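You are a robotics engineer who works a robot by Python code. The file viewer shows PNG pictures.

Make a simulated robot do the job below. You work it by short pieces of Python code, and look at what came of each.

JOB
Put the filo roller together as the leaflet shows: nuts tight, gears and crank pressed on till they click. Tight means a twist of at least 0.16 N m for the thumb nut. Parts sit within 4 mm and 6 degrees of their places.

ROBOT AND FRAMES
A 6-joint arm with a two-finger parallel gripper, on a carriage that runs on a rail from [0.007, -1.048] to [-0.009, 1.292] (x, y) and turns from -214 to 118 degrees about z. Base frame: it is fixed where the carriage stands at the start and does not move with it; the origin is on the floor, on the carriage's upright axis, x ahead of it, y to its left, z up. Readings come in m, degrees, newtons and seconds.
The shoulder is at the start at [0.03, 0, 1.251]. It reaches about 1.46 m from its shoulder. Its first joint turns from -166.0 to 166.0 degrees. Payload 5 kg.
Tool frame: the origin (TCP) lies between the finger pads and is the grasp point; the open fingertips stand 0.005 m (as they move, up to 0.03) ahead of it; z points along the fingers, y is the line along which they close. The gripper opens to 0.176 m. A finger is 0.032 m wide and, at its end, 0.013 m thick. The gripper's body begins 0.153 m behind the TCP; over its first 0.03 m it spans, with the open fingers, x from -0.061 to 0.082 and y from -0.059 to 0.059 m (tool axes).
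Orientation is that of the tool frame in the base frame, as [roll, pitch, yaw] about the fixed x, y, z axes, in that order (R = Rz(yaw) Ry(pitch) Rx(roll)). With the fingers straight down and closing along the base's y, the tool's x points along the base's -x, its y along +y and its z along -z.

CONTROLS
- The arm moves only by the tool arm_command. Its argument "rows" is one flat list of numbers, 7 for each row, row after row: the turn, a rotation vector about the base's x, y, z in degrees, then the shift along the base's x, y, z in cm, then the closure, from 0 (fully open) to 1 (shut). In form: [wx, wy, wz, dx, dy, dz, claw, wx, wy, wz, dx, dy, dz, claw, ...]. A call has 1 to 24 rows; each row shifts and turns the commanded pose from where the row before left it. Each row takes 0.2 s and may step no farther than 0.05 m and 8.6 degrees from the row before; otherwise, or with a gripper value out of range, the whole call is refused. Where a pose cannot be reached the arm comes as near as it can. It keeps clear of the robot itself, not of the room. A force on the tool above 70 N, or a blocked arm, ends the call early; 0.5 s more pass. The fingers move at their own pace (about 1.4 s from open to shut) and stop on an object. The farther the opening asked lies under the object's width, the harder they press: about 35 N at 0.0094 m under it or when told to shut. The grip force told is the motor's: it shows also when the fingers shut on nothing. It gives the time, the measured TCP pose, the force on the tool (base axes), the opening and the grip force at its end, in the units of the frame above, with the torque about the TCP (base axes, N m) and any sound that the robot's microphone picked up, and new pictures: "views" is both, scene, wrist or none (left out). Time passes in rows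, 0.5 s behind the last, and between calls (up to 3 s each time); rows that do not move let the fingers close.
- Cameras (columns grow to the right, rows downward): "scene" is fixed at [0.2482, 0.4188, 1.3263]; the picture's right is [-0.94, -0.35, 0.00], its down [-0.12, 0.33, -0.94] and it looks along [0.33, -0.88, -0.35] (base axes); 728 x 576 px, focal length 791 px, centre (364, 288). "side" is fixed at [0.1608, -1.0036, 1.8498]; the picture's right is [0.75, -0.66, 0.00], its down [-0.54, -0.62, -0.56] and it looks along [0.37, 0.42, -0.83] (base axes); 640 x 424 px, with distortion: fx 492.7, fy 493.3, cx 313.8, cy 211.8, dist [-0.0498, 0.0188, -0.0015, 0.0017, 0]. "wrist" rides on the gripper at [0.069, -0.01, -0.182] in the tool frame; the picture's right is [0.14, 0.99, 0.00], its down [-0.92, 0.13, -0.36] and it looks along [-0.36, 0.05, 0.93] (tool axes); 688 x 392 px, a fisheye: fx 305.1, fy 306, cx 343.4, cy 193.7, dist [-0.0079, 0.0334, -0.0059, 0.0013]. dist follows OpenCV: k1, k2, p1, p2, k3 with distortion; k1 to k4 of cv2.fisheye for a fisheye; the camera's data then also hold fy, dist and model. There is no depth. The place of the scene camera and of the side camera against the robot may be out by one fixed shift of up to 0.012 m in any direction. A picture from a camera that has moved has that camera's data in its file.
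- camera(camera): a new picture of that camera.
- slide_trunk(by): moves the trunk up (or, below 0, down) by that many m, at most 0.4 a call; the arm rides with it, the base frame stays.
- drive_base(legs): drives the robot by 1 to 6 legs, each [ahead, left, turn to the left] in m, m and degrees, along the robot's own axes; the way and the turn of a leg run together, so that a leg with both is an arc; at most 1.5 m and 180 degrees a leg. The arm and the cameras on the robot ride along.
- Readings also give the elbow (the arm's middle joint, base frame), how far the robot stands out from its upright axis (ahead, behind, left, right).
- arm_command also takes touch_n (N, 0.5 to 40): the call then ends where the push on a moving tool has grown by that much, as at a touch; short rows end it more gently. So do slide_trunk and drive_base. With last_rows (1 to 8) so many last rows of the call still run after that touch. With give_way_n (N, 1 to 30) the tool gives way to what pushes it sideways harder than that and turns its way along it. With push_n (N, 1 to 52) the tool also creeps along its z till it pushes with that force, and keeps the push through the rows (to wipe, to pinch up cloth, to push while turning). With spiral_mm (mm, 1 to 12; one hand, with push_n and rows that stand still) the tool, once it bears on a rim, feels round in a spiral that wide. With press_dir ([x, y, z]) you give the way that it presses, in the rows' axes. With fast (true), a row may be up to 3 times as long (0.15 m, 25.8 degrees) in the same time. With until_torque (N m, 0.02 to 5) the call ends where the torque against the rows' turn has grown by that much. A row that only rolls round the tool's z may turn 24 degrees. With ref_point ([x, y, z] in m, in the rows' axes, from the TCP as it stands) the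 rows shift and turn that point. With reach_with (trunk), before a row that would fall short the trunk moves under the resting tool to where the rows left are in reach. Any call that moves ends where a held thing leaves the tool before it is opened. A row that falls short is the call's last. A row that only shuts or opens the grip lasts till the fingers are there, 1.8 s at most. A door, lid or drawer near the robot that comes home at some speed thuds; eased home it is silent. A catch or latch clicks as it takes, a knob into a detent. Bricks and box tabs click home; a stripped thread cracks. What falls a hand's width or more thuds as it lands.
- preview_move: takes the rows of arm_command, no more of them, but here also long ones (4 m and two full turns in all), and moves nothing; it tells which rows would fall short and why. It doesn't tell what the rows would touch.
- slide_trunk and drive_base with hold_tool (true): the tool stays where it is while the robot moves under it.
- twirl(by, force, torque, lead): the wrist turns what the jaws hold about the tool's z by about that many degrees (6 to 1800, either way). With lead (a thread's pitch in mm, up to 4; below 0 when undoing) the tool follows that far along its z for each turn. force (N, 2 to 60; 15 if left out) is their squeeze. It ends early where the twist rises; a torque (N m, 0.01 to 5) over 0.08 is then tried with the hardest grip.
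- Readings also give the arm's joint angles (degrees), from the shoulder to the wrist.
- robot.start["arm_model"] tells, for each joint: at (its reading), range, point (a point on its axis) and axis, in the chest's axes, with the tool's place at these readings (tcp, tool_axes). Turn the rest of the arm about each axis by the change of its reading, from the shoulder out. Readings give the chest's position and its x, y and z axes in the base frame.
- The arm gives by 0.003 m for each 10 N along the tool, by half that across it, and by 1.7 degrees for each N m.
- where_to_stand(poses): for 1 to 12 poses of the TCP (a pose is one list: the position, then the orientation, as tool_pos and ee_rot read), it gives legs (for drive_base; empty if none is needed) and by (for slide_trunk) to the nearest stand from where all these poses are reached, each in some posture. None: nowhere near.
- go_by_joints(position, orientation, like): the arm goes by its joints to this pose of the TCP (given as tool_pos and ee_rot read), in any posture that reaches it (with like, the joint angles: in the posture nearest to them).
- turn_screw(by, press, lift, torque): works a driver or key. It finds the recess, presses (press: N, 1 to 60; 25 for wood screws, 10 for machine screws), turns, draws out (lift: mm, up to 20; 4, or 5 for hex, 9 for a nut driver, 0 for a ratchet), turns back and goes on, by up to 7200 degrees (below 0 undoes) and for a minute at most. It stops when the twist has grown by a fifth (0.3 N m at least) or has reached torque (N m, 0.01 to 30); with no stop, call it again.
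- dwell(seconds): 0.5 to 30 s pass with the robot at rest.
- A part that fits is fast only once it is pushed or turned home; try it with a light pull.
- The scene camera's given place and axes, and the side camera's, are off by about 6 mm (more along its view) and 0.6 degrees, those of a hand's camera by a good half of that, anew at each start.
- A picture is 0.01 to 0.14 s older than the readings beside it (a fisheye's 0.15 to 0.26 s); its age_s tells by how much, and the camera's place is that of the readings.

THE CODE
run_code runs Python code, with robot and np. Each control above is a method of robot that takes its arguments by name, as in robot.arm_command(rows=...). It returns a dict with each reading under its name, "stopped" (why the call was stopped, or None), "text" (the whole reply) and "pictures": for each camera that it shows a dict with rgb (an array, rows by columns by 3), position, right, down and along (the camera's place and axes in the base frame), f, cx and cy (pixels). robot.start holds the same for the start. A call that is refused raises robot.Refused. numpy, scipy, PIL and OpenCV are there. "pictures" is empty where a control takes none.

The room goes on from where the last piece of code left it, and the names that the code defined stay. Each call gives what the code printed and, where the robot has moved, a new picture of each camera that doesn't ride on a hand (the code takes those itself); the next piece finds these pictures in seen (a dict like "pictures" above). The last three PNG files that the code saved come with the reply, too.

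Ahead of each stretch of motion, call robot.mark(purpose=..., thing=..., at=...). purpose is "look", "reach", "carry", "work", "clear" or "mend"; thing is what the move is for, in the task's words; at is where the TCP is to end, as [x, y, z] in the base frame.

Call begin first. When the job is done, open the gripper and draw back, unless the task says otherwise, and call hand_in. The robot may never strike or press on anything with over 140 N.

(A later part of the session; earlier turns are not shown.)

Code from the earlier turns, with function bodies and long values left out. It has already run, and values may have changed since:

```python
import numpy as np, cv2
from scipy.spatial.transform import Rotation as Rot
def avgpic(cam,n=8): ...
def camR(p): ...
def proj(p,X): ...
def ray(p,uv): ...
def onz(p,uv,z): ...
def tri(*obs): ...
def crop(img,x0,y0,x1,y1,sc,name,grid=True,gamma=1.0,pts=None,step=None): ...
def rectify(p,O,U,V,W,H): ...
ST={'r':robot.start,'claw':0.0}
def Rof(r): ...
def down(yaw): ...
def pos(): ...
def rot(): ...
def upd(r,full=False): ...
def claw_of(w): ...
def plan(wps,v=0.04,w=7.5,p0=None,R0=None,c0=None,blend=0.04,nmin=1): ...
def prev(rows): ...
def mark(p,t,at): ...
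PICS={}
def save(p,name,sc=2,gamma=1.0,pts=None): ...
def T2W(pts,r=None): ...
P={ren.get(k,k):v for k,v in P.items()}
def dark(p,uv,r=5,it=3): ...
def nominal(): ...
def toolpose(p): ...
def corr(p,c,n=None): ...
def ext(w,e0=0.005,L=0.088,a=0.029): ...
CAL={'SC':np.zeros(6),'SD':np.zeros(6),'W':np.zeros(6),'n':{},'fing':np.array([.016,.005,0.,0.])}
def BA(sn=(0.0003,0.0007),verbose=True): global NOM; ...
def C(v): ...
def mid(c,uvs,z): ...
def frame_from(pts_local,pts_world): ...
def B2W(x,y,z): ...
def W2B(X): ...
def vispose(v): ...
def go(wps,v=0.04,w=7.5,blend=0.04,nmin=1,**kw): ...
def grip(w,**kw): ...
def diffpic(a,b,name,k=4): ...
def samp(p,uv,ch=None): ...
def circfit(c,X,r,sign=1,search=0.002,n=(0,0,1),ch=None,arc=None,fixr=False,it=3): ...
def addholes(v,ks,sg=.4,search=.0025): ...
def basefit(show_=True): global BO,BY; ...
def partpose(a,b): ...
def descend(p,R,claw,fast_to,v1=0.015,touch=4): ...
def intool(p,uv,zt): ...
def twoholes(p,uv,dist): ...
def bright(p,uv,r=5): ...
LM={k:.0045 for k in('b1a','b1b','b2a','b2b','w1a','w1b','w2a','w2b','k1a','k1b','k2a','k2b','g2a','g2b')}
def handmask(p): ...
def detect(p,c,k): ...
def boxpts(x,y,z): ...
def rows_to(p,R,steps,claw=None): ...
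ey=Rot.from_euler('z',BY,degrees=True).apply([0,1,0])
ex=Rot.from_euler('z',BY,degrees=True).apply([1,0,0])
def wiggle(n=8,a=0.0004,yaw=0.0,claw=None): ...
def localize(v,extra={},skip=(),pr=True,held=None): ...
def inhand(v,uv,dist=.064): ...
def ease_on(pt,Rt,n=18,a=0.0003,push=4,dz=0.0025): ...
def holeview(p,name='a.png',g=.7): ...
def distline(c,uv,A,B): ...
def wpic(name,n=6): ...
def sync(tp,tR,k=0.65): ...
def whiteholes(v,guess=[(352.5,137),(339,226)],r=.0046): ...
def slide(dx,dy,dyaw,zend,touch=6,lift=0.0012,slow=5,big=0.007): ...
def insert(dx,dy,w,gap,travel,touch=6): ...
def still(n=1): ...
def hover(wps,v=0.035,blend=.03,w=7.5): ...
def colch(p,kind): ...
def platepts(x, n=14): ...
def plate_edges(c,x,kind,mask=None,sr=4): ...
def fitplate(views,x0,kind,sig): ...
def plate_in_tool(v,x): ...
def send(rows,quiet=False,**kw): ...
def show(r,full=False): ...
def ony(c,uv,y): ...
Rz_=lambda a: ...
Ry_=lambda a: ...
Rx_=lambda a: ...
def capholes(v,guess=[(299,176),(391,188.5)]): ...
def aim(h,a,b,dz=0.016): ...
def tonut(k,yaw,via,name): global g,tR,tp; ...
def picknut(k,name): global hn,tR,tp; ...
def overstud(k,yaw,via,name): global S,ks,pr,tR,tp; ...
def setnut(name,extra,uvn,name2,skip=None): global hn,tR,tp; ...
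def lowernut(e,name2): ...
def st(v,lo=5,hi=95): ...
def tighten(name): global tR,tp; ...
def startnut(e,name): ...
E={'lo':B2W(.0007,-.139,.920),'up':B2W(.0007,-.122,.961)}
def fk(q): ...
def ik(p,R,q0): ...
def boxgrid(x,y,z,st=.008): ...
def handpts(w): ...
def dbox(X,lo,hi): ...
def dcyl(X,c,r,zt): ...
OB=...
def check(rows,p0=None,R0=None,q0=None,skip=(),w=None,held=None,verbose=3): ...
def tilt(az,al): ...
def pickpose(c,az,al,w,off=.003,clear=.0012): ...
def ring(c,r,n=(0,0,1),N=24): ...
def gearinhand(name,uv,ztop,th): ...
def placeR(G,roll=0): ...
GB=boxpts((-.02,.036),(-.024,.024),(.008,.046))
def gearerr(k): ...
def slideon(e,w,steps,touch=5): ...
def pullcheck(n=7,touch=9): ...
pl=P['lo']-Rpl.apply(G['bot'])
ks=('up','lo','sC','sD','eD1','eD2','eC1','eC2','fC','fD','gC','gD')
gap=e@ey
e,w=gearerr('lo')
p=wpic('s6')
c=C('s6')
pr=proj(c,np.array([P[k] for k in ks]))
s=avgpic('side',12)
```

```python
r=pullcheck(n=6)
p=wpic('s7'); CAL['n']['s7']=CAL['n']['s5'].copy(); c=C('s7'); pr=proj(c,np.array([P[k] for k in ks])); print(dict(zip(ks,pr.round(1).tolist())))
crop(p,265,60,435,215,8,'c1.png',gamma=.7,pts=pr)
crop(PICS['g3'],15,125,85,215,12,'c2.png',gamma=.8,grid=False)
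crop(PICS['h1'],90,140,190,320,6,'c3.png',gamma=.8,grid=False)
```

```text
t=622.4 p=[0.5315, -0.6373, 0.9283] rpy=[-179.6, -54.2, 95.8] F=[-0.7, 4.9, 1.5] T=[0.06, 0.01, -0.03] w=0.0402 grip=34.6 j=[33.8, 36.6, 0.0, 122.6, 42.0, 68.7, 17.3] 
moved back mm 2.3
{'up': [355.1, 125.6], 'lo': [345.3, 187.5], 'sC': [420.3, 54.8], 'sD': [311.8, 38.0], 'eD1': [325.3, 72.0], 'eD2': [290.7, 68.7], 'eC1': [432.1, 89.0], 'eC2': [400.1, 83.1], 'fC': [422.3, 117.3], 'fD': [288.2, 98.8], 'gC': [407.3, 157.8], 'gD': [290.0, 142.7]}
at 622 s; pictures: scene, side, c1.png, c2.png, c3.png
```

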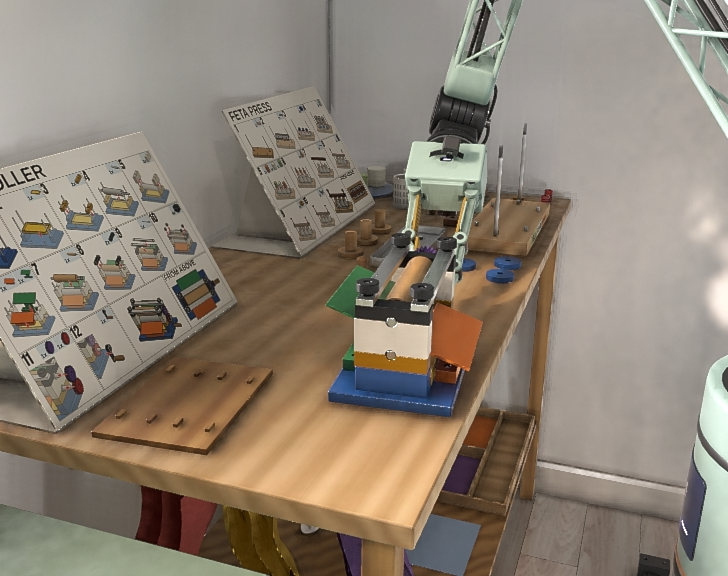

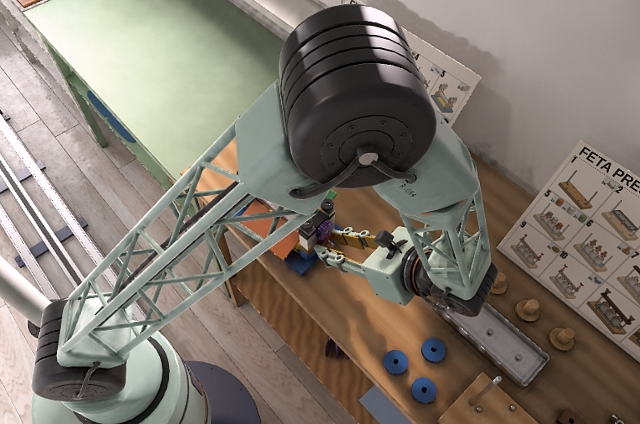

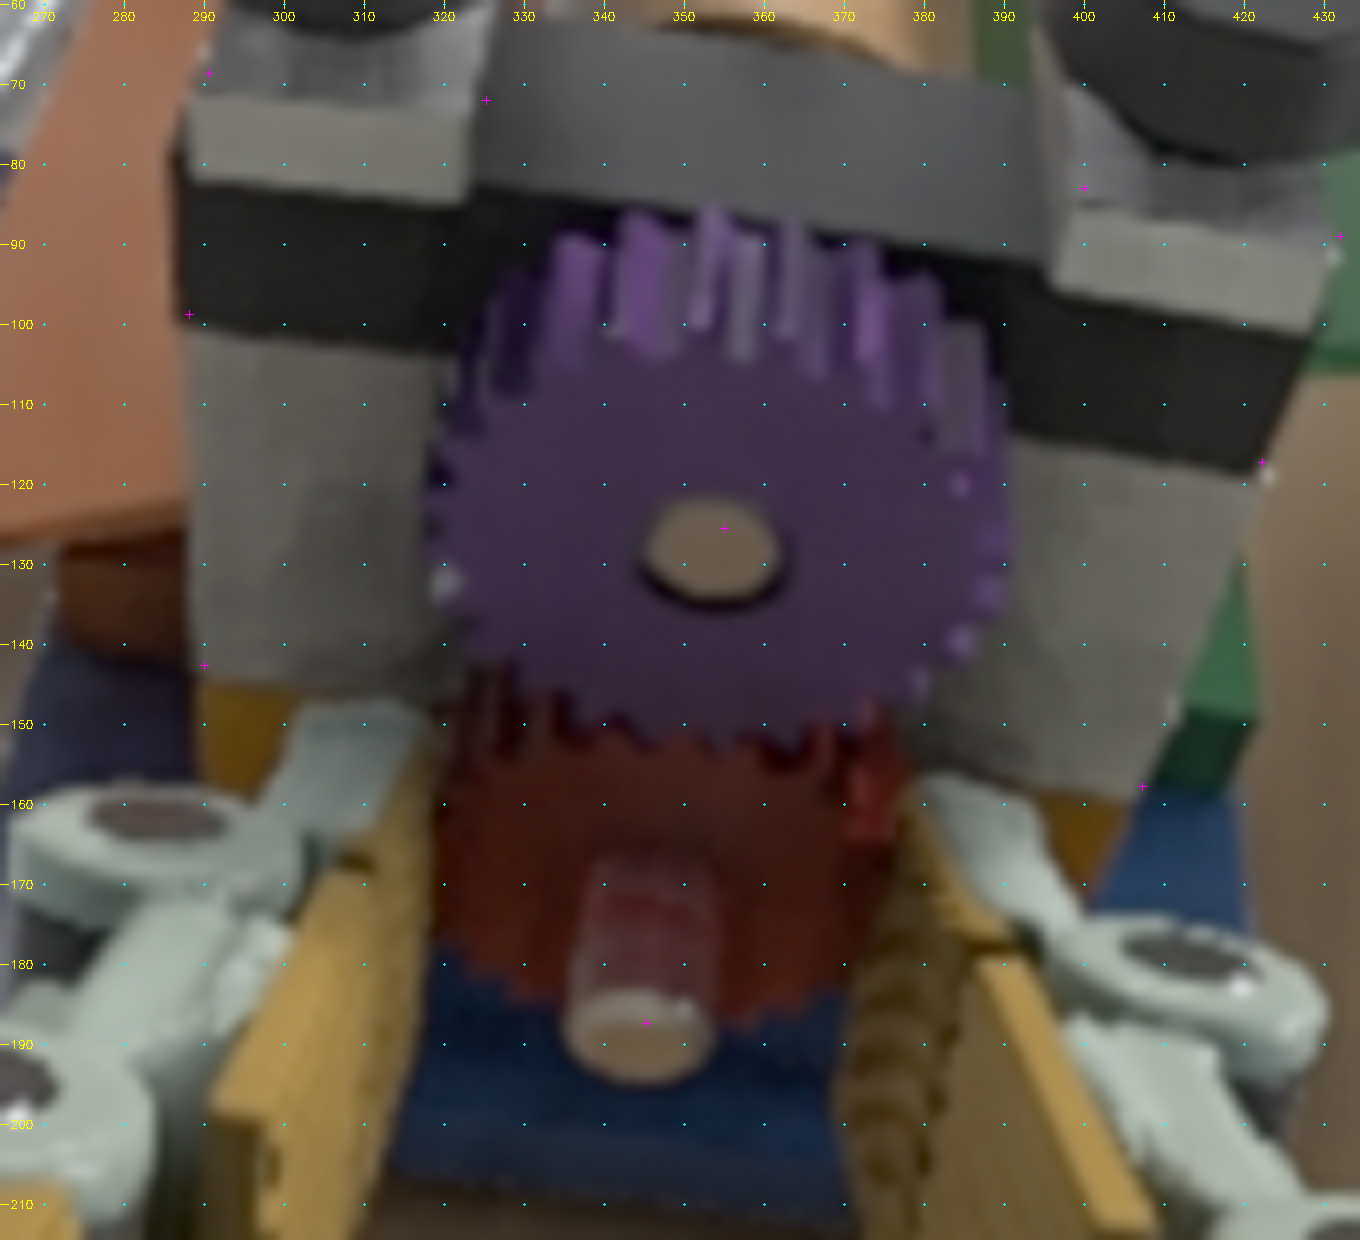

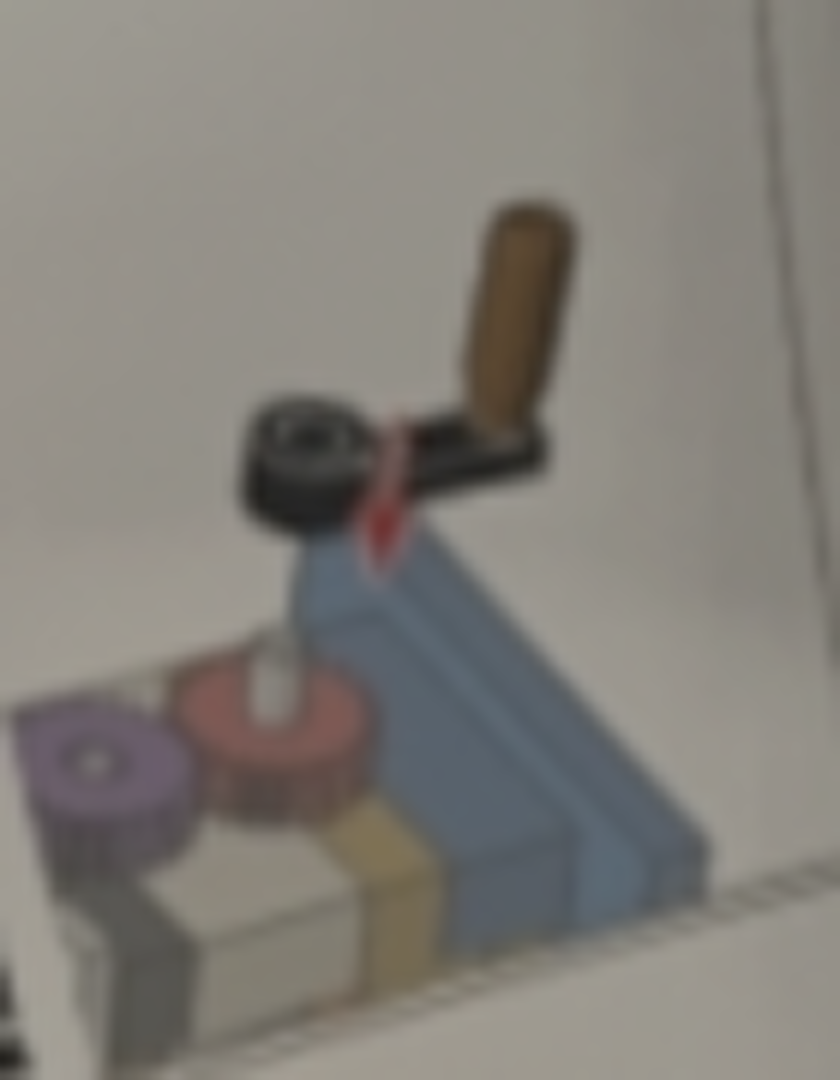

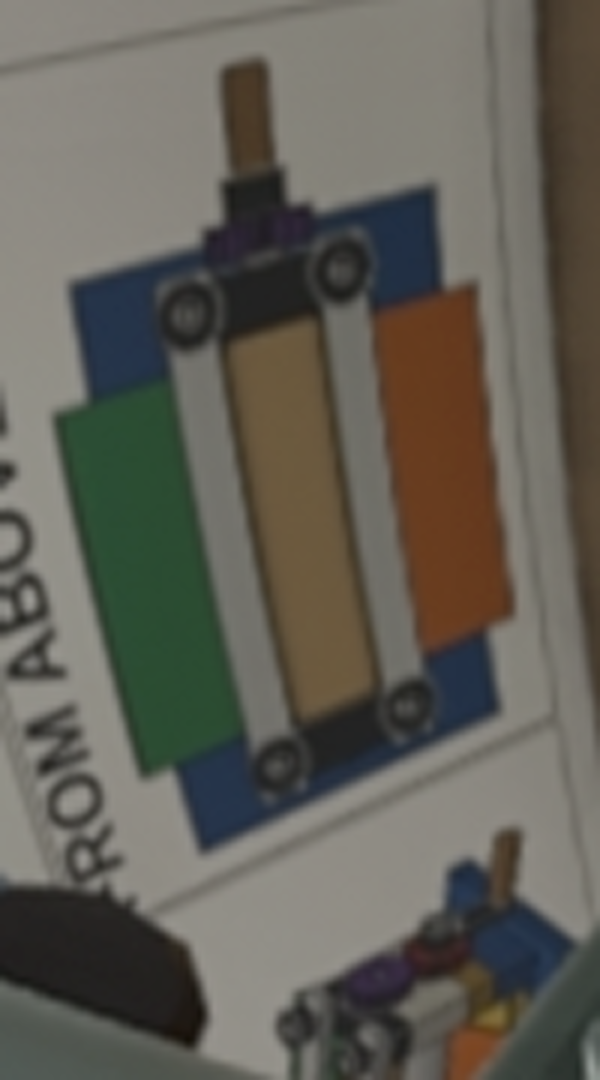

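```python
tp,tR=localize('s7',extra={'fD':(287.7,100.3,.3),'fC':(421.8,119.3,.3),'gD':(289.5,144.3,.3),'gC':(406.6,159.8,.3),'up':(353.7,128.2,.8)},held=GB)
gearerr('lo'); print('lo end now',ony(C('s7'),(344.4,191.0),-0.1402),ony(C('s7'),(344.4,191.0),-0.1415))
OB['logear']=lambda X:dbox(W2B(X),(-.020,-.1245,.898),(.022,-.11,.941))
ST['p']=tp.copy(); ST['R']=tR
HUB=np.array([0.6372,-0.7435,0.8641]); da=E['htop']-HUB; da[2]=0; da/=np.linalg.norm(da); print('arm azimuth',np.degrees(np.arctan2(da[1],da[0])))
def crankpts(c,n,d):
    s=np.cross(n,d); pts=[ring(c,.0125,n),ring(c-.014*n,.0125,n)]+[ring(c+.045*d+h*n,.009,n,12) for h in(-.008,.01,.025,.038)]
    return np.vstack(pts+[np.array([c+a*d+b*s-h*n for a in(.02,.035,.053) for b in(-.008,.008) for h in(.008,.014)])])
def placeC(G):
    A=np.c_[G['n'],G['d'],np.cross(G['n'],G['d'])]; B=np.c_[-ey,[0,0,-1],np.cross(-ey,[0,0,-1])]; return Rot.from_matrix(B@A.T)
for AL,az in((30,180),(30,185),(27,183),(33,185)):
    print('---',AL,az)
    pp,Rp=pickpose(HUB,az,AL,.038,off=.0035); p0=ST['p']
    wps=[(p0-.035*ey+[0,0,.006],None,None),(pp+[-.02,0,.065],Rp,claw_of(.038)),(pp+[0,0,.02],None,None),(pp,None,None)]
    rows=plan(wps,.03,7,p0=ST['p'],R0=ST['R'],blend=.02,c0=claw_of(.054)); a,b,q=check(rows,skip=('table',))
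    G2={'top':Rp.inv().apply(HUB-pp),'n':Rp.inv().apply([0,0,1]),'d':Rp.inv().apply(da)}; G2['bot']=G2['top']-.014*G2['n']
    Rpl=placeC(G2); pl=P['lo']-Rpl.apply(G2['bot'])
    w2=[(pp+[0,0,.06],None,None),(pl-.022*ey+[0,0,.004],Rpl,None),(pl-.006*ey,None,None)]
    check(plan(w2,.03,7,p0=a,R0=b,blend=.02,c0=claw_of(.025)),a,b,q,skip=('hub','handle'),w=.025,held=crankpts(G2['top'],G2['n'],G2['d']))
```

```text
s7 lm 5 rms 0.33 {} n [ 0.5 -0.9 -0.6 -0.2 -2.1  1.3]
   tcp [ 0.5336 -0.6399  0.9281] base [ 0.001  -0.1464  0.9281] rpy [-179.89  -54.15   96.12] vis-est mm [ 0.4  1.  -0.3] [ 0.26 -0.14  0.09]
err x,y,z mm [  0.23 -27.52   0.02] turn [ 0.97  0.1  -0.23]
lo end now [ 0.0012 -0.1402  0.9168] [ 0.0011 -0.1415  0.9188]
arm azimuth -18.783328529892255
--- 30 180
close: {'fing-hub': (6, 20), 'fing-logear': (6, 0), 'fing-handle': (9, 20), 'fing-upgear': (14, 0), 'fing-core': (16, 0), 'fing-loshaft': (20, 1), 'fing-upshaft': (32, 0)}
21 rows; max joint step [ 1.  3.  0.  3. 33.  5. 38.] min [  23.   17.    0.  119.   28.   11. -163.] max [ 36.  37.   0. 141. 142.  71.  18.] end [  23.   25.    0.  141.  142.   18. -163.]
close: {'arm-rod1': (-9, 18), 'body-rod1': (1, 18), 'held-loshaft': (6, 19), 'fing-loshaft': (9, 19), 'held-table': (13, 0), 'fing-table': (15, 0), 'held-logear': (22, 19), 'held-upgear': (23, 19), 'fing-logear': (24, 19), 'fing-upgear': (26, 19), 'held-plate': (28, 19), 'held-upshaft': (32, 19)}
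20 rows; max joint step [ 1.  3.  0.  3. 31.  5. 35.] min [  23.   19.    0.  121.   40.   13. -163.] max [ 41.  40.   0. 141. 142.  73.  -7.] end [ 41.  40.   0. 124.  49.  72.  -8.]
--- 30 185
close: {'fing-hub': (6, 21), 'fing-logear': (6, 0), 'fing-handle': (7, 21), 'fing-upgear': (14, 0), 'fing-core': (16, 0), 'fing-loshaft': (20, 1), 'fing-upshaft': (32, 0)}
22 rows; max joint step [ 1.  3.  0.  2. 25.  5. 31.] min [  25.   18.    0.  119.   29.   14. -159.] max [ 36.  37.   0. 141. 131.  71.  18.] end [  25.   26.    0.  141.  131.   19. -159.]
close: {'arm-rod1': (-11, 18), 'body-rod1': (-3, 18), 'held-loshaft': (6, 19), 'fing-loshaft': (9, 19), 'held-table': (13, 0), 'fing-table': (15, 0), 'held-logear': (22, 19), 'held-upgear': (23, 19), 'fing-logear': (24, 19), 'fing-upgear': (25, 19), 'held-plate': (28, 19), 'held-upshaft': (32, 19)}
20 rows; max joint step [ 1.  3.  0.  2. 24.  5. 28.] min [  25.   19.    0.  122.   42.   15. -159.] max [ 42.  40.   0. 141. 131.  73. -13.] end [ 42.  40.   0. 125.  51.  72. -14.]
--- 27 183
close: {'fing-hub': (6, 20), 'fing-logear': (6, 0), 'fing-handle': (7, 20), 'fing-upgear': (14, 0), 'fing-core': (16, 0), 'fing-loshaft': (20, 1), 'fing-upshaft': (32, 0)}
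21 rows; max joint step [ 1.  3.  0.  3. 31.  5. 36.] min [  24.   18.    0.  119.   27.   12. -151.] max [ 36.  37.   0. 139. 126.  71.  18.] end [  24.   25.    0.  139.  126.   14. -151.]
close: {'arm-rod1': (-24, 18), 'body-rod1': (-1, 18), 'held-loshaft': (6, 19), 'fing-loshaft': (9, 19), 'held-table': (13, 0), 'fing-table': (15, 0), 'held-logear': (22, 19), 'held-upgear': (23, 19), 'fing-logear': (24, 19), 'fing-upgear': (25, 19), 'held-plate': (28, 19), 'held-upshaft': (32, 19)}
20 rows; max joint step [ 1.  3.  0.  3. 24.  5. 28.] min [  24.   19.    0.  120.   39.   12. -151.] max [ 42.  42.   0. 139. 126.  75. -11.] end [ 41.  42.   0. 123.  49.  74. -12.]
--- 33 185
close: {'fing-hub': (6, 21), 'fing-logear': (6, 0), 'fing-handle': (8, 21), 'fing-upgear': (14, 0), 'fing-core': (16, 0), 'fing-loshaft': (20, 1), 'fing-upshaft': (32, 0)}
22 rows; max joint step [ 1.  3.  0.  2. 24.  5. 29.] min [  26.   18.    0.  119.   30.   15. -166.] max [ 36.  37.   0. 143. 137.  71.  18.] end [  26.   26.    0.  143.  137.   24. -166.]
close: {'arm-rod1': (4, 18), 'held-loshaft': (6, 19), 'fing-loshaft': (9, 19), 'held-table': (13, 0), 'body-rod1': (14, 18), 'fing-table': (15, 0), 'held-logear': (22, 19), 'held-upgear': (23, 19), 'fing-logear': (24, 19), 'fing-upgear': (25, 19), 'held-plate': (28, 19), 'held-upshaft': (32, 19)}
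20 rows; max joint step [ 1.  3.  0.  2. 21.  4. 26.] min [  26.   19.    0.  124.   45.   18. -166.] max [ 42.  39.   0. 143. 137.  70. -13.] end [ 42.  39.   0. 126.  51.  69. -14.]
at 622 s; pictures: none, as the robot has not moved
```

```python
def retime(rows,p0,R0,q0,lim=14):
    out=[]; p=p0.copy(); R=R0; q=np.array(q0)
    for row in rows:
        p=p+row[3:6]/100; R=Rot.from_rotvec(np.radians(row[:3]))*R; q1=ik(p,R,q); n=int(np.ceil(np.abs(q1-q).max()/lim)); q=q1; n=max(n,1)
        out+=[np.r_[row[:6]/n,row[6]]]*n
    return np.array(out)
def endstill(rows):
    rows=rows.copy(); last=rows[-1].copy(); rows[-1,:6]*=.8; last[:6]*=.2; z=last*0; z[6]=last[6]; return np.vstack([rows,last,z])
AL,az=33,185
pp,Rp=pickpose(HUB,az,AL,.038,off=.0035); p0=ST['p']; q0=ST['r']['joint angles']
wps=[(p0-.032*ey+[0,0,.006],None,None),(pp+[-.02,0,.06],Rp,claw_of(.038)),(pp+[0,0,.02],None,None)]
rowsA=retime(plan(wps,.03,7.5,p0=ST['p'],R0=ST['R'],blend=.02,c0=claw_of(.054)),ST['p'],ST['R'],q0); a,b,q=check(rowsA,skip=('table',))
G2={'top':Rp.inv().apply(HUB-pp),'n':Rp.inv().apply([0,0,1]),'d':Rp.inv().apply(da)}; G2['bot']=G2['top']-.014*G2['n']
Rpl=placeC(G2); pl=P['lo']-Rpl.apply(G2['bot'])
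def cpath(pp,Rp,pl,Rpl):
    Rm=Rot.from_rotvec(.12*(Rp*Rpl.inv()).as_rotvec())*Rpl
    return [(pp+[0,0,.05],None,None),(pl-.02*ey+.022*ex+[0,0,.008],Rm,None),(pl-.006*ey,Rpl,None)]
check(retime(plan(cpath(pp,Rp,pl,Rpl),.03,7.5,p0=pp,R0=Rp,blend=.02,c0=claw_of(.025)),pp,Rp,q),pp,Rp,q,skip=('hub','handle'),w=.025,held=crankpts(G2['top'],G2['n'],G2['d']))
# preview in long rows
big=[np.r_[np.degrees((R_*R_p.inv()).as_rotvec()),100*(p_-p_p),claw_of(.04)] for p_p,R_p,p_,R_ in[(p0,ST['R'],wps[0][0],ST['R']),(wps[0][0],ST['R'],wps[1][0],Rp),(wps[1][0],Rp,pp,Rp)]]
prev(big)
```

```text
close: {'fing-logear': (6, 0), 'fing-handle': (8, 24), 'fing-hub': (9, 24), 'fing-upgear': (13, 0), 'fing-core': (16, 0), 'fing-loshaft': (19, 1), 'fing-upshaft': (32, 0)}
25 rows; max joint step [ 1.  3.  0.  2. 11.  5. 14.] min [  26.   18.    0.  119.   31.   15. -160.] max [ 35.  37.   0. 143. 132.  70.  18.] end [  26.   24.    0.  142.  132.   22. -160.]
close: {'held-loshaft': (6, 21), 'fing-loshaft': (9, 21), 'held-table': (13, 0), 'arm-rod1': (14, 21), 'fing-table': (15, 0), 'body-rod1': (19, 21), 'held-logear': (22, 21), 'held-upgear': (23, 21), 'fing-logear': (24, 21), 'fing-upgear': (25, 21), 'held-plate': (28, 21), 'held-upshaft': (32, 21)}
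22 rows; max joint step [ 1.  3.  0.  2. 11.  5. 14.] min [  26.   20.    0.  124.   46.   18. -162.] max [ 42.  39.   0. 142. 134.  69. -14.] end [ 42.  39.   0. 126.  51.  69. -14.]
every row is in reach
at 622 s; pictures: scene, side
```

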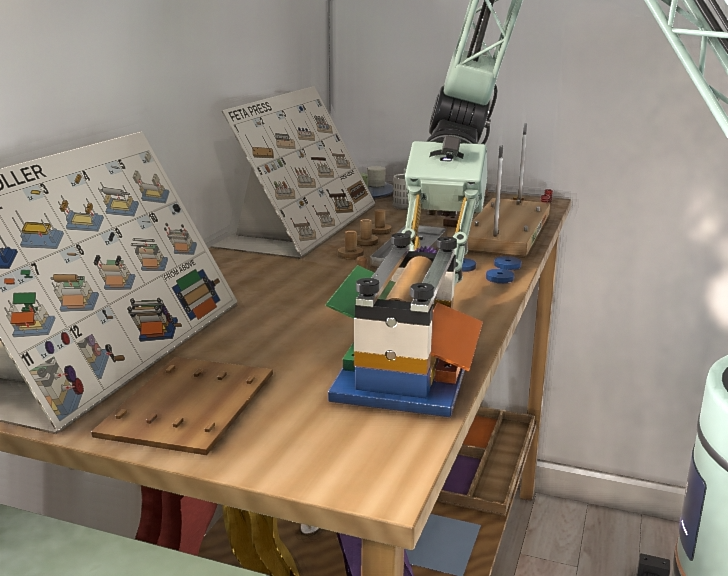

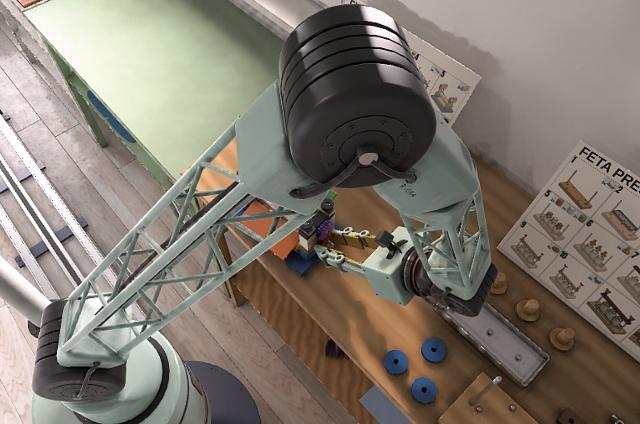

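```python
mark('clear','red gear',ST['p']-.032*ey)
send([np.r_[0,0,0,.24*ey,1.0]],quiet=True); ST['p']=ST['p']-.0013*ey
grip(0.054,quiet=True)
mark('reach','crank',pp)
for lim in(15,16,17,18,19,20):
    rowsA=endstill(retime(plan(wps,.03,7.8,p0=ST['p'],R0=ST['R'],blend=.02),ST['p'],ST['R'],q0,lim))
    if len(rowsA)<=24: break
print(lim,len(rowsA))
r=send(rowsA)
p=wpic('t1'); tp,tR=localize('t1'); c=C('t1'); save(p,'n1.png',gamma=.7,pts=proj(c,np.array([P[k] for k in list(LM)+['lo','up']]+[E['htop']])))
m=proj(c,HUB)[0].astype(int)
crop(p,m[0]-50,m[1]-35,m[0]+50,m[1]+85,10,'c1.png',gamma=.6,pts=proj(c,np.vstack([ring(HUB,.0125,N=12),ring(HUB,.006,N=8),E['htop']])))
```

```text
18 24
t=628.6 p=[0.6309, -0.7422, 0.905] rpy=[179.9, 32.9, -175.4] F=[0.9, -0.8, -0.3] T=[0.01, 0.02, -0.01] w=0.0386 grip=0.0 j=[25.8, 23.6, 0.0, 142.0, 132.1, 21.6, -160.1] 
t1 lm 2 rms 0.12 {} n [-0.4 -0.2  1.4 -0.7  0.1  0.2]
   tcp [ 0.6311 -0.7433  0.9066] base [ 0.0869 -0.2597  0.9066] rpy [ 179.93   32.91 -175.46] vis-est mm [-0.1  0.7  2. ] [ 0.05  0.1  -0.42]
at 629 s; pictures: scene, side, n1.png, c1.png
```

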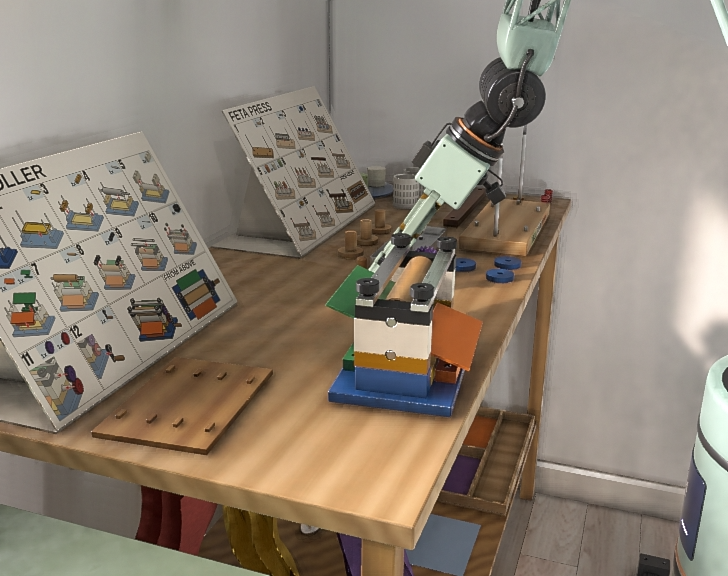

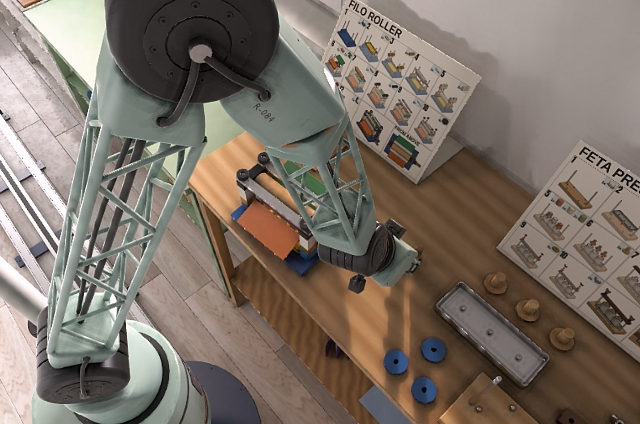

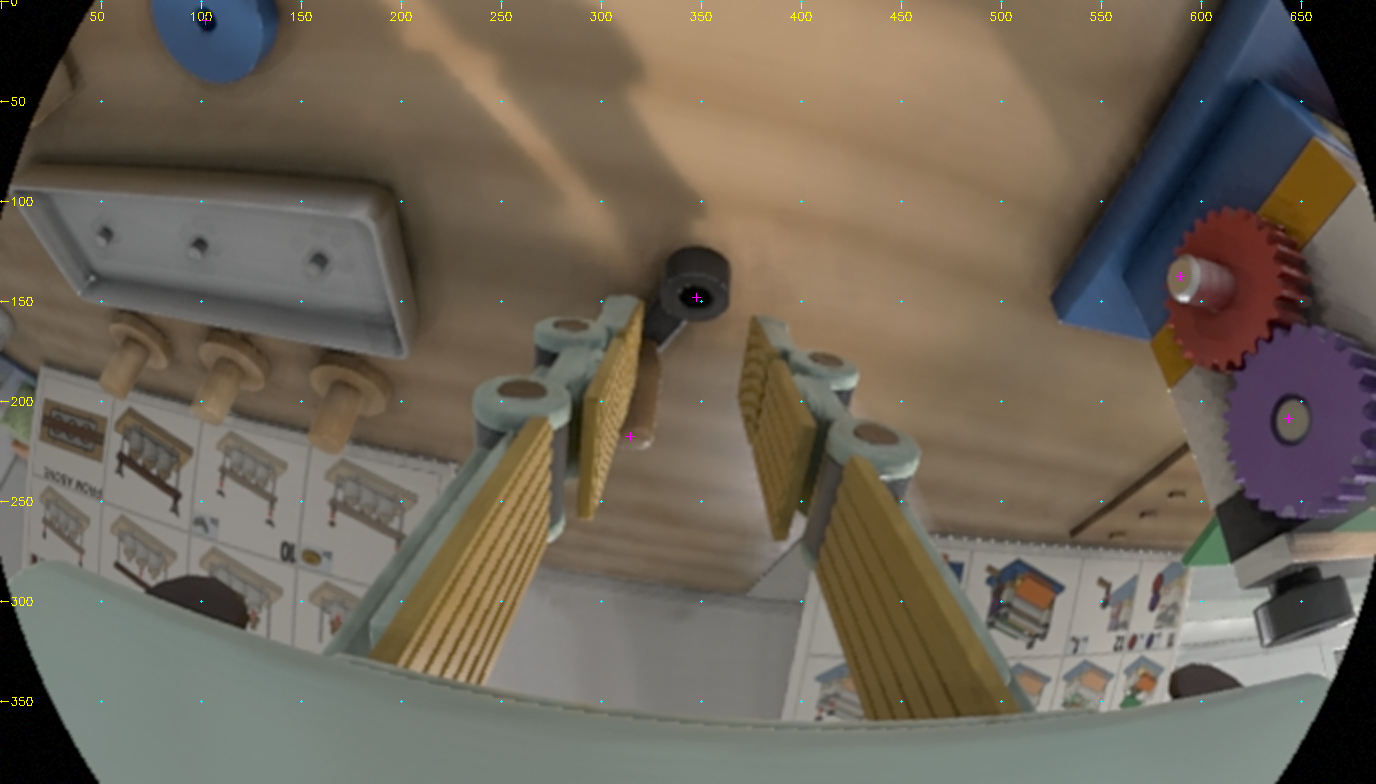

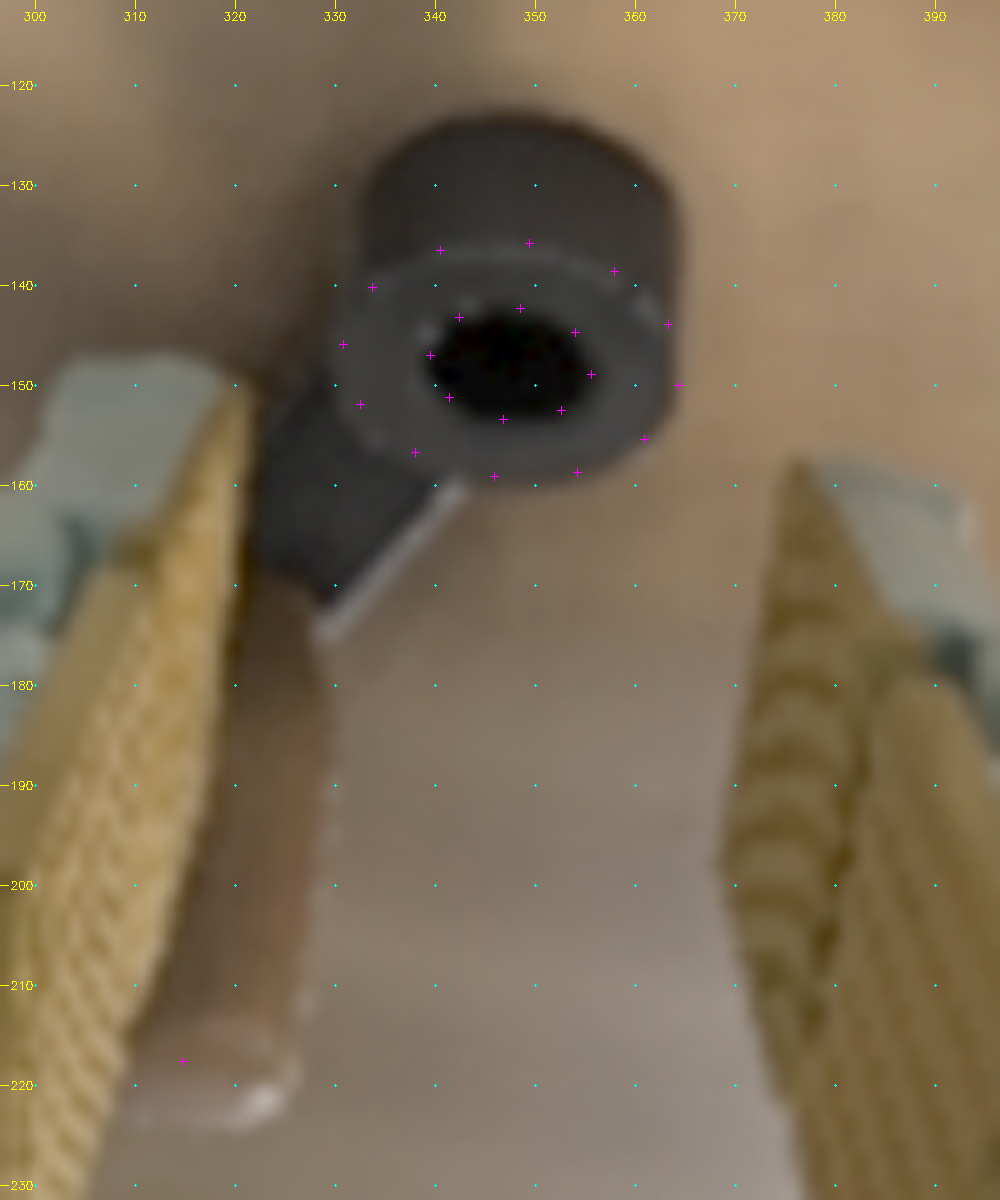

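```python
P['crankhub']=HUB
tp,tR=localize('t1',extra={'crankhub':(347.1,148.4,.25)})
sync(tp,tR)
pp,Rp=pickpose(HUB,az,AL,.038,off=.0035,clear=.001)
r=send(rows_to(pp,Rp,[.005,.006,.005,.003,.002,.0015]),touch_n=3.5)
p=wpic('t2',4); tp,tR=localize('t2'); print(tR.inv().apply(HUB-tp))
r=grip(0.0)
p=wpic('t3'); tp,tR=localize('t3',skip=('crankhub',)); c=C('t3')
crop(p,295,130,400,255,10,'c1.png',gamma=.6,pts=proj(c,np.vstack([ring(HUB,.0125,N=12),ring(HUB,.006,N=8),E['htop']])))
save(p,'n1.png',gamma=.7,pts=proj(c,np.array([P[k] for k in list(LM)+['lo','up']]+[E['htop']])))
```

```text
t1 lm 2 rms 0.15 {} n [-0.7 -0.   1.4 -1.5  0.4  1.3]
   tcp [ 0.6308 -0.743   0.9065] base [ 0.0866 -0.2594  0.9065] rpy [ 179.98   32.88 -175.36] vis-est mm [-0.4  1.   1.9] [ 0.01  0.12 -0.35]
t=630.2 p=[0.6315, -0.7442, 0.8831] rpy=[180.0, 33.0, -174.9] F=[-0.1, -0.7, -0.7] T=[0.0, -0.01, -0.01] w=0.0386 grip=0.0 j=[26.1, 26.2, 0.0, 142.5, 136.3, 23.9, -165.5] 
t2 lm 2 rms 0.11 {} n [ 1.7 -0.2  1.5 -0.  -0.8 -0.1]
   tcp [ 0.6314 -0.7446  0.8852] base [ 0.087  -0.261   0.8852] rpy [ 179.91   32.94 -174.96] vis-est mm [ 0.1 -0.6  0.7] [0.07 0.06 0.09]
[0.0065 0.0005 0.0209]
t=630.8 p=[0.631, -0.7425, 0.8828] rpy=[-179.9, 33.0, -174.9] F=[0.0, 0.0, -0.2] T=[-0.01, 0.02, 0.02] w=0.026 grip=34.1 j=[26.1, 26.2, 0.0, 142.5, 136.5, 23.9, -165.7] 
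   > mean force: [0.11, -0.22, 0.79]
t3 lm 1 rms 0.06 {} n [ 1.8 -0.1  0.8 -0.3 -0.5  0.4]
   tcp [ 0.6313 -0.7444  0.8839] base [ 0.087  -0.2608  0.8839] rpy [ 179.96   32.91 -174.89] vis-est mm [ 0.  -0.4 -0.6] [0.03 0.1  0.14]
at 631 s; pictures: scene, side, c1.png, n1.png
```

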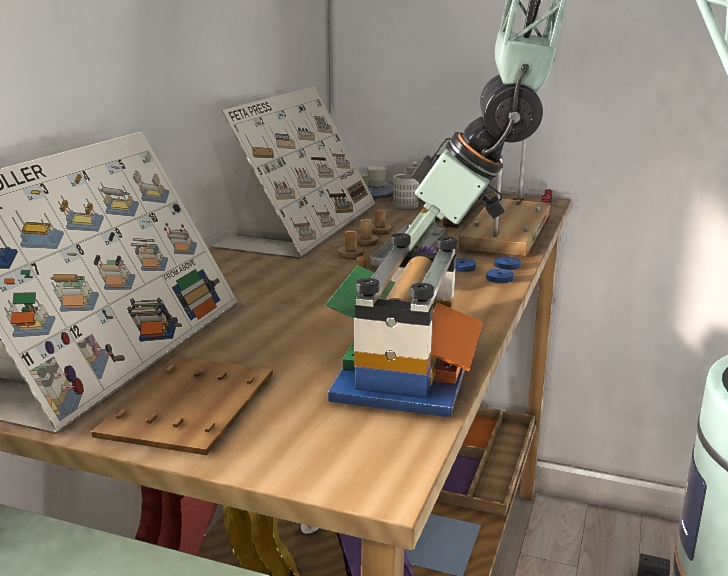

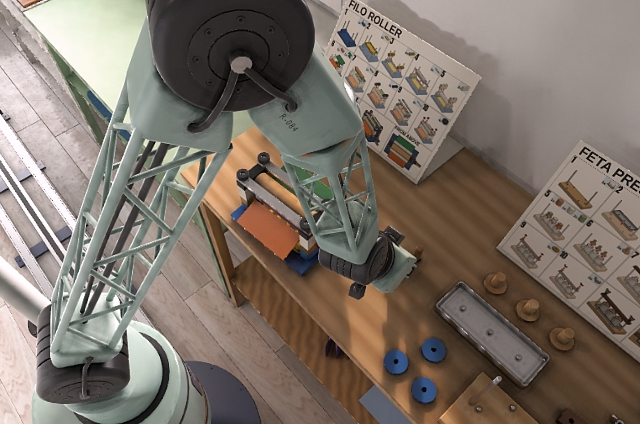

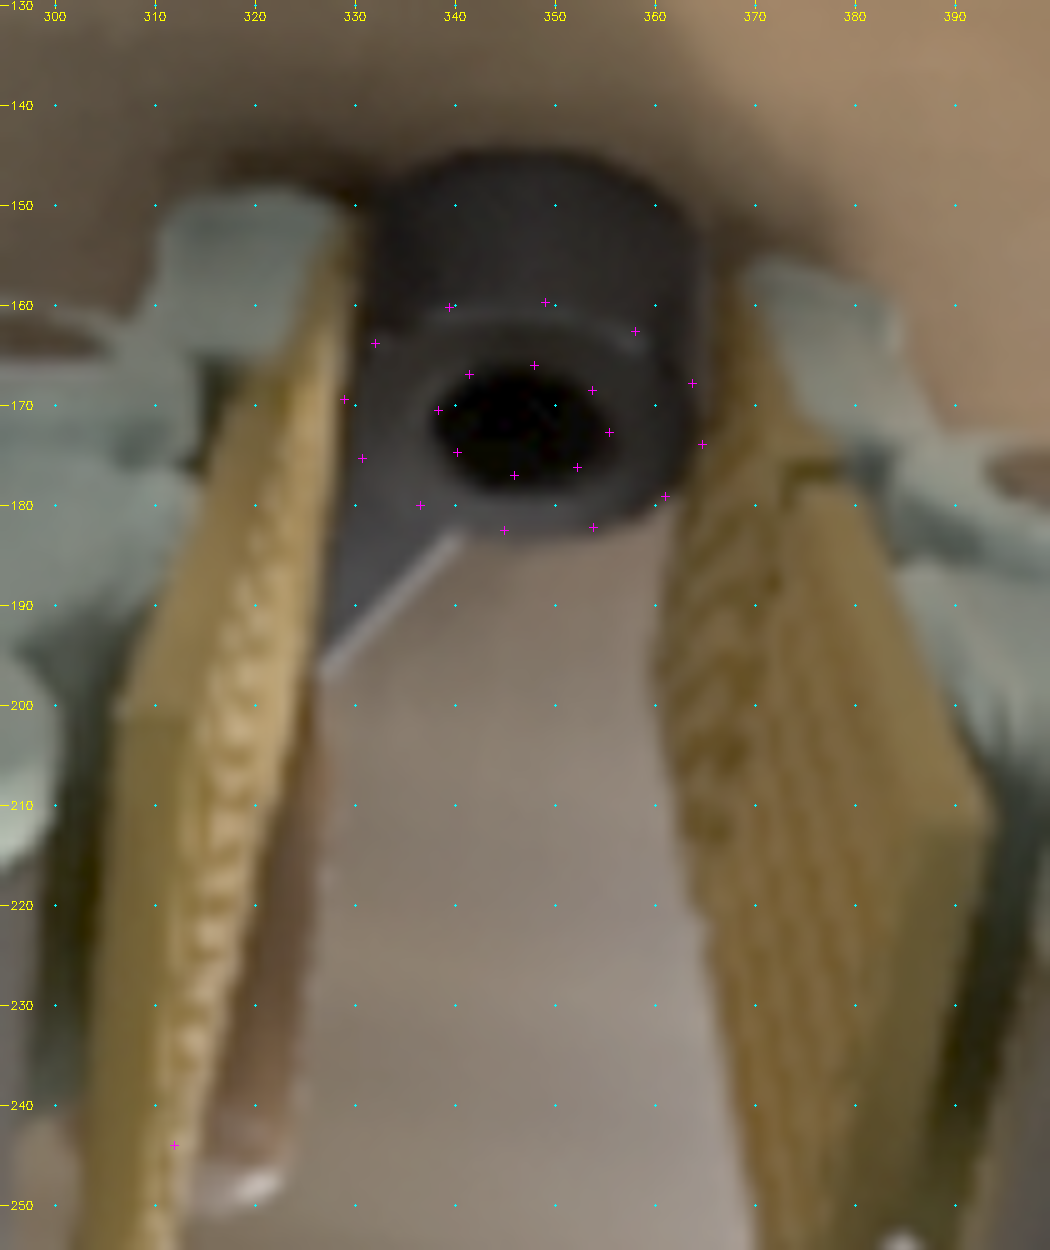

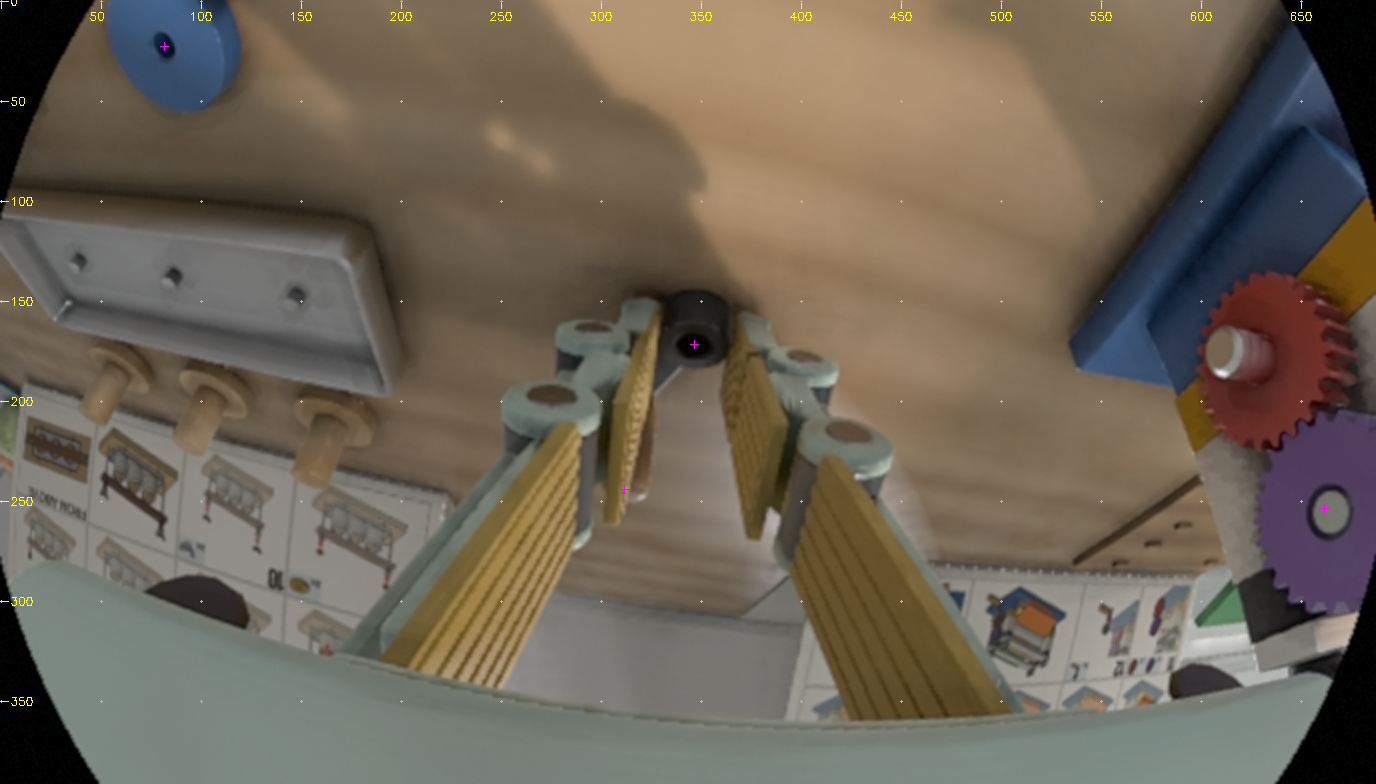

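```python
LM.pop('crankhub')
G=gearinhand('t3',(346.4,172.4),.8641,.014); G['d']=tR.inv().apply(da)
OB.pop('hub'); OB.pop('handle')
Rpl=placeC(G); pl=P['lo']-.0003*ey-Rpl.apply(G['bot']); print(pl,Rpl.as_euler('xyz',degrees=True))
sync(tp,tR,k=.8); CR=crankpts(G['top'],G['n'],G['d']); q0=ST['r']['joint angles']
mark('carry','crank',pl)
for lim in(14,15,16,17,18,19,20):
    rowsB=endstill(retime(plan(cpath(ST['p'],ST['R'],pl,Rpl),.025,7.5,p0=ST['p'],R0=ST['R'],blend=.02),ST['p'],ST['R'],q0,lim))
    if len(rowsB)<=24: break
print(lim); check(rowsB,w=.026,held=CR); prev(rowsB)
```

```text
{'top': array([0.005 , 0.0001, 0.0203]), 'n': array([-0.5433,  0.0006, -0.8395]), 'bot': array([0.0127, 0.0001, 0.032 ]), 'th': np.float64(0.014)} bottom px [[347.7594 157.5276]]
[ 0.5338 -0.6678  0.925 ] [140.7598 -50.1382 128.131 ]
14
close: {'held-loshaft': (7, 22), 'fing-loshaft': (9, 22), 'held-table': (11, 0), 'fing-table': (12, 0), 'arm-rod1': (14, 22), 'body-rod1': (19, 22), 'held-logear': (22, 22), 'fing-logear': (23, 22), 'held-upgear': (24, 22), 'fing-upgear': (24, 22), 'held-plate': (28, 22), 'held-upshaft': (33, 22)}
24 rows; max joint step [ 1.  3.  0.  2. 10.  5. 13.] min [  26.   20.    0.  124.   46.   18. -166.] max [ 42.  39.   0. 142. 136.  69. -14.] end [ 42.  39.   0. 126.  51.  69. -14.]
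every row is in reach
at 631 s; pictures: scene, side
```

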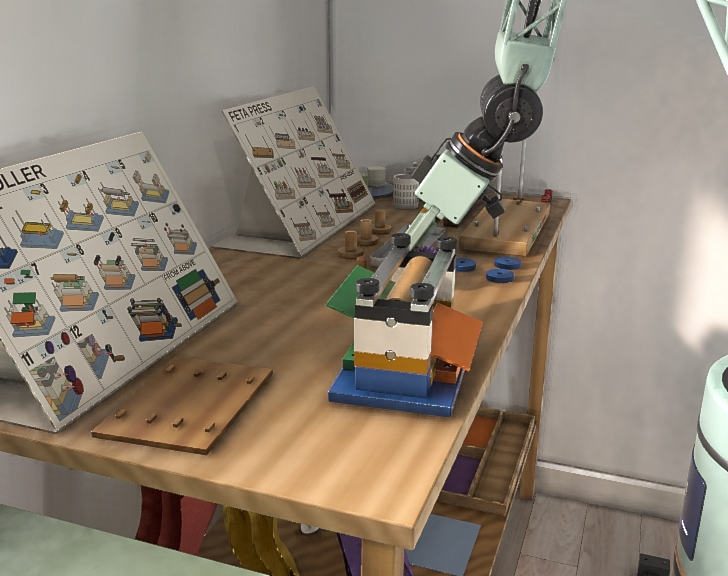

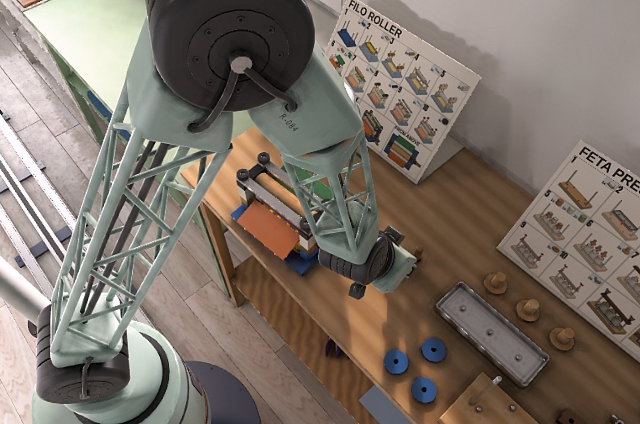

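```python
r=send(rowsB)
p=wpic('t4'); CAL['n']['t4']=CAL['n']['s4'].copy(); c=C('t4')
ks=('up','lo','eD1','eD2','eC1','eC2','fC','fD','gC','gD','hC','hD'); pr=proj(c,np.array([P[k] for k in ks])); print(dict(zip(ks,pr.round(1).tolist())))
save(p,'n1.png',gamma=.7,pts=pr)
crop(p,255,30,415,195,8,'c1.png',gamma=.6,pts=pr)
```

```text
t=635.8 p=[0.5335, -0.6729, 0.9242] rpy=[140.7, -49.8, 128.2] F=[0.0, 0.0, 0.4] T=[0.0, -0.01, 0.04] w=0.026 grip=34.8 j=[41.6, 38.5, 0.0, 126.2, 51.5, 68.9, -14.2] 
{'up': [380.5, 95.4], 'lo': [347.7, 147.0], 'eD1': [376.5, 42.8], 'eD2': [350.6, 27.8], 'eC1': [446.4, 88.7], 'eC2': [426.8, 75.1], 'fC': [425.9, 108.7], 'fD': [328.2, 52.7], 'gC': [394.8, 139.9], 'gD': [301.9, 93.9], 'hC': [381.6, 152.1], 'hD': [292.6, 109.9]}
at 636 s; pictures: scene, side, n1.png, c1.png
```

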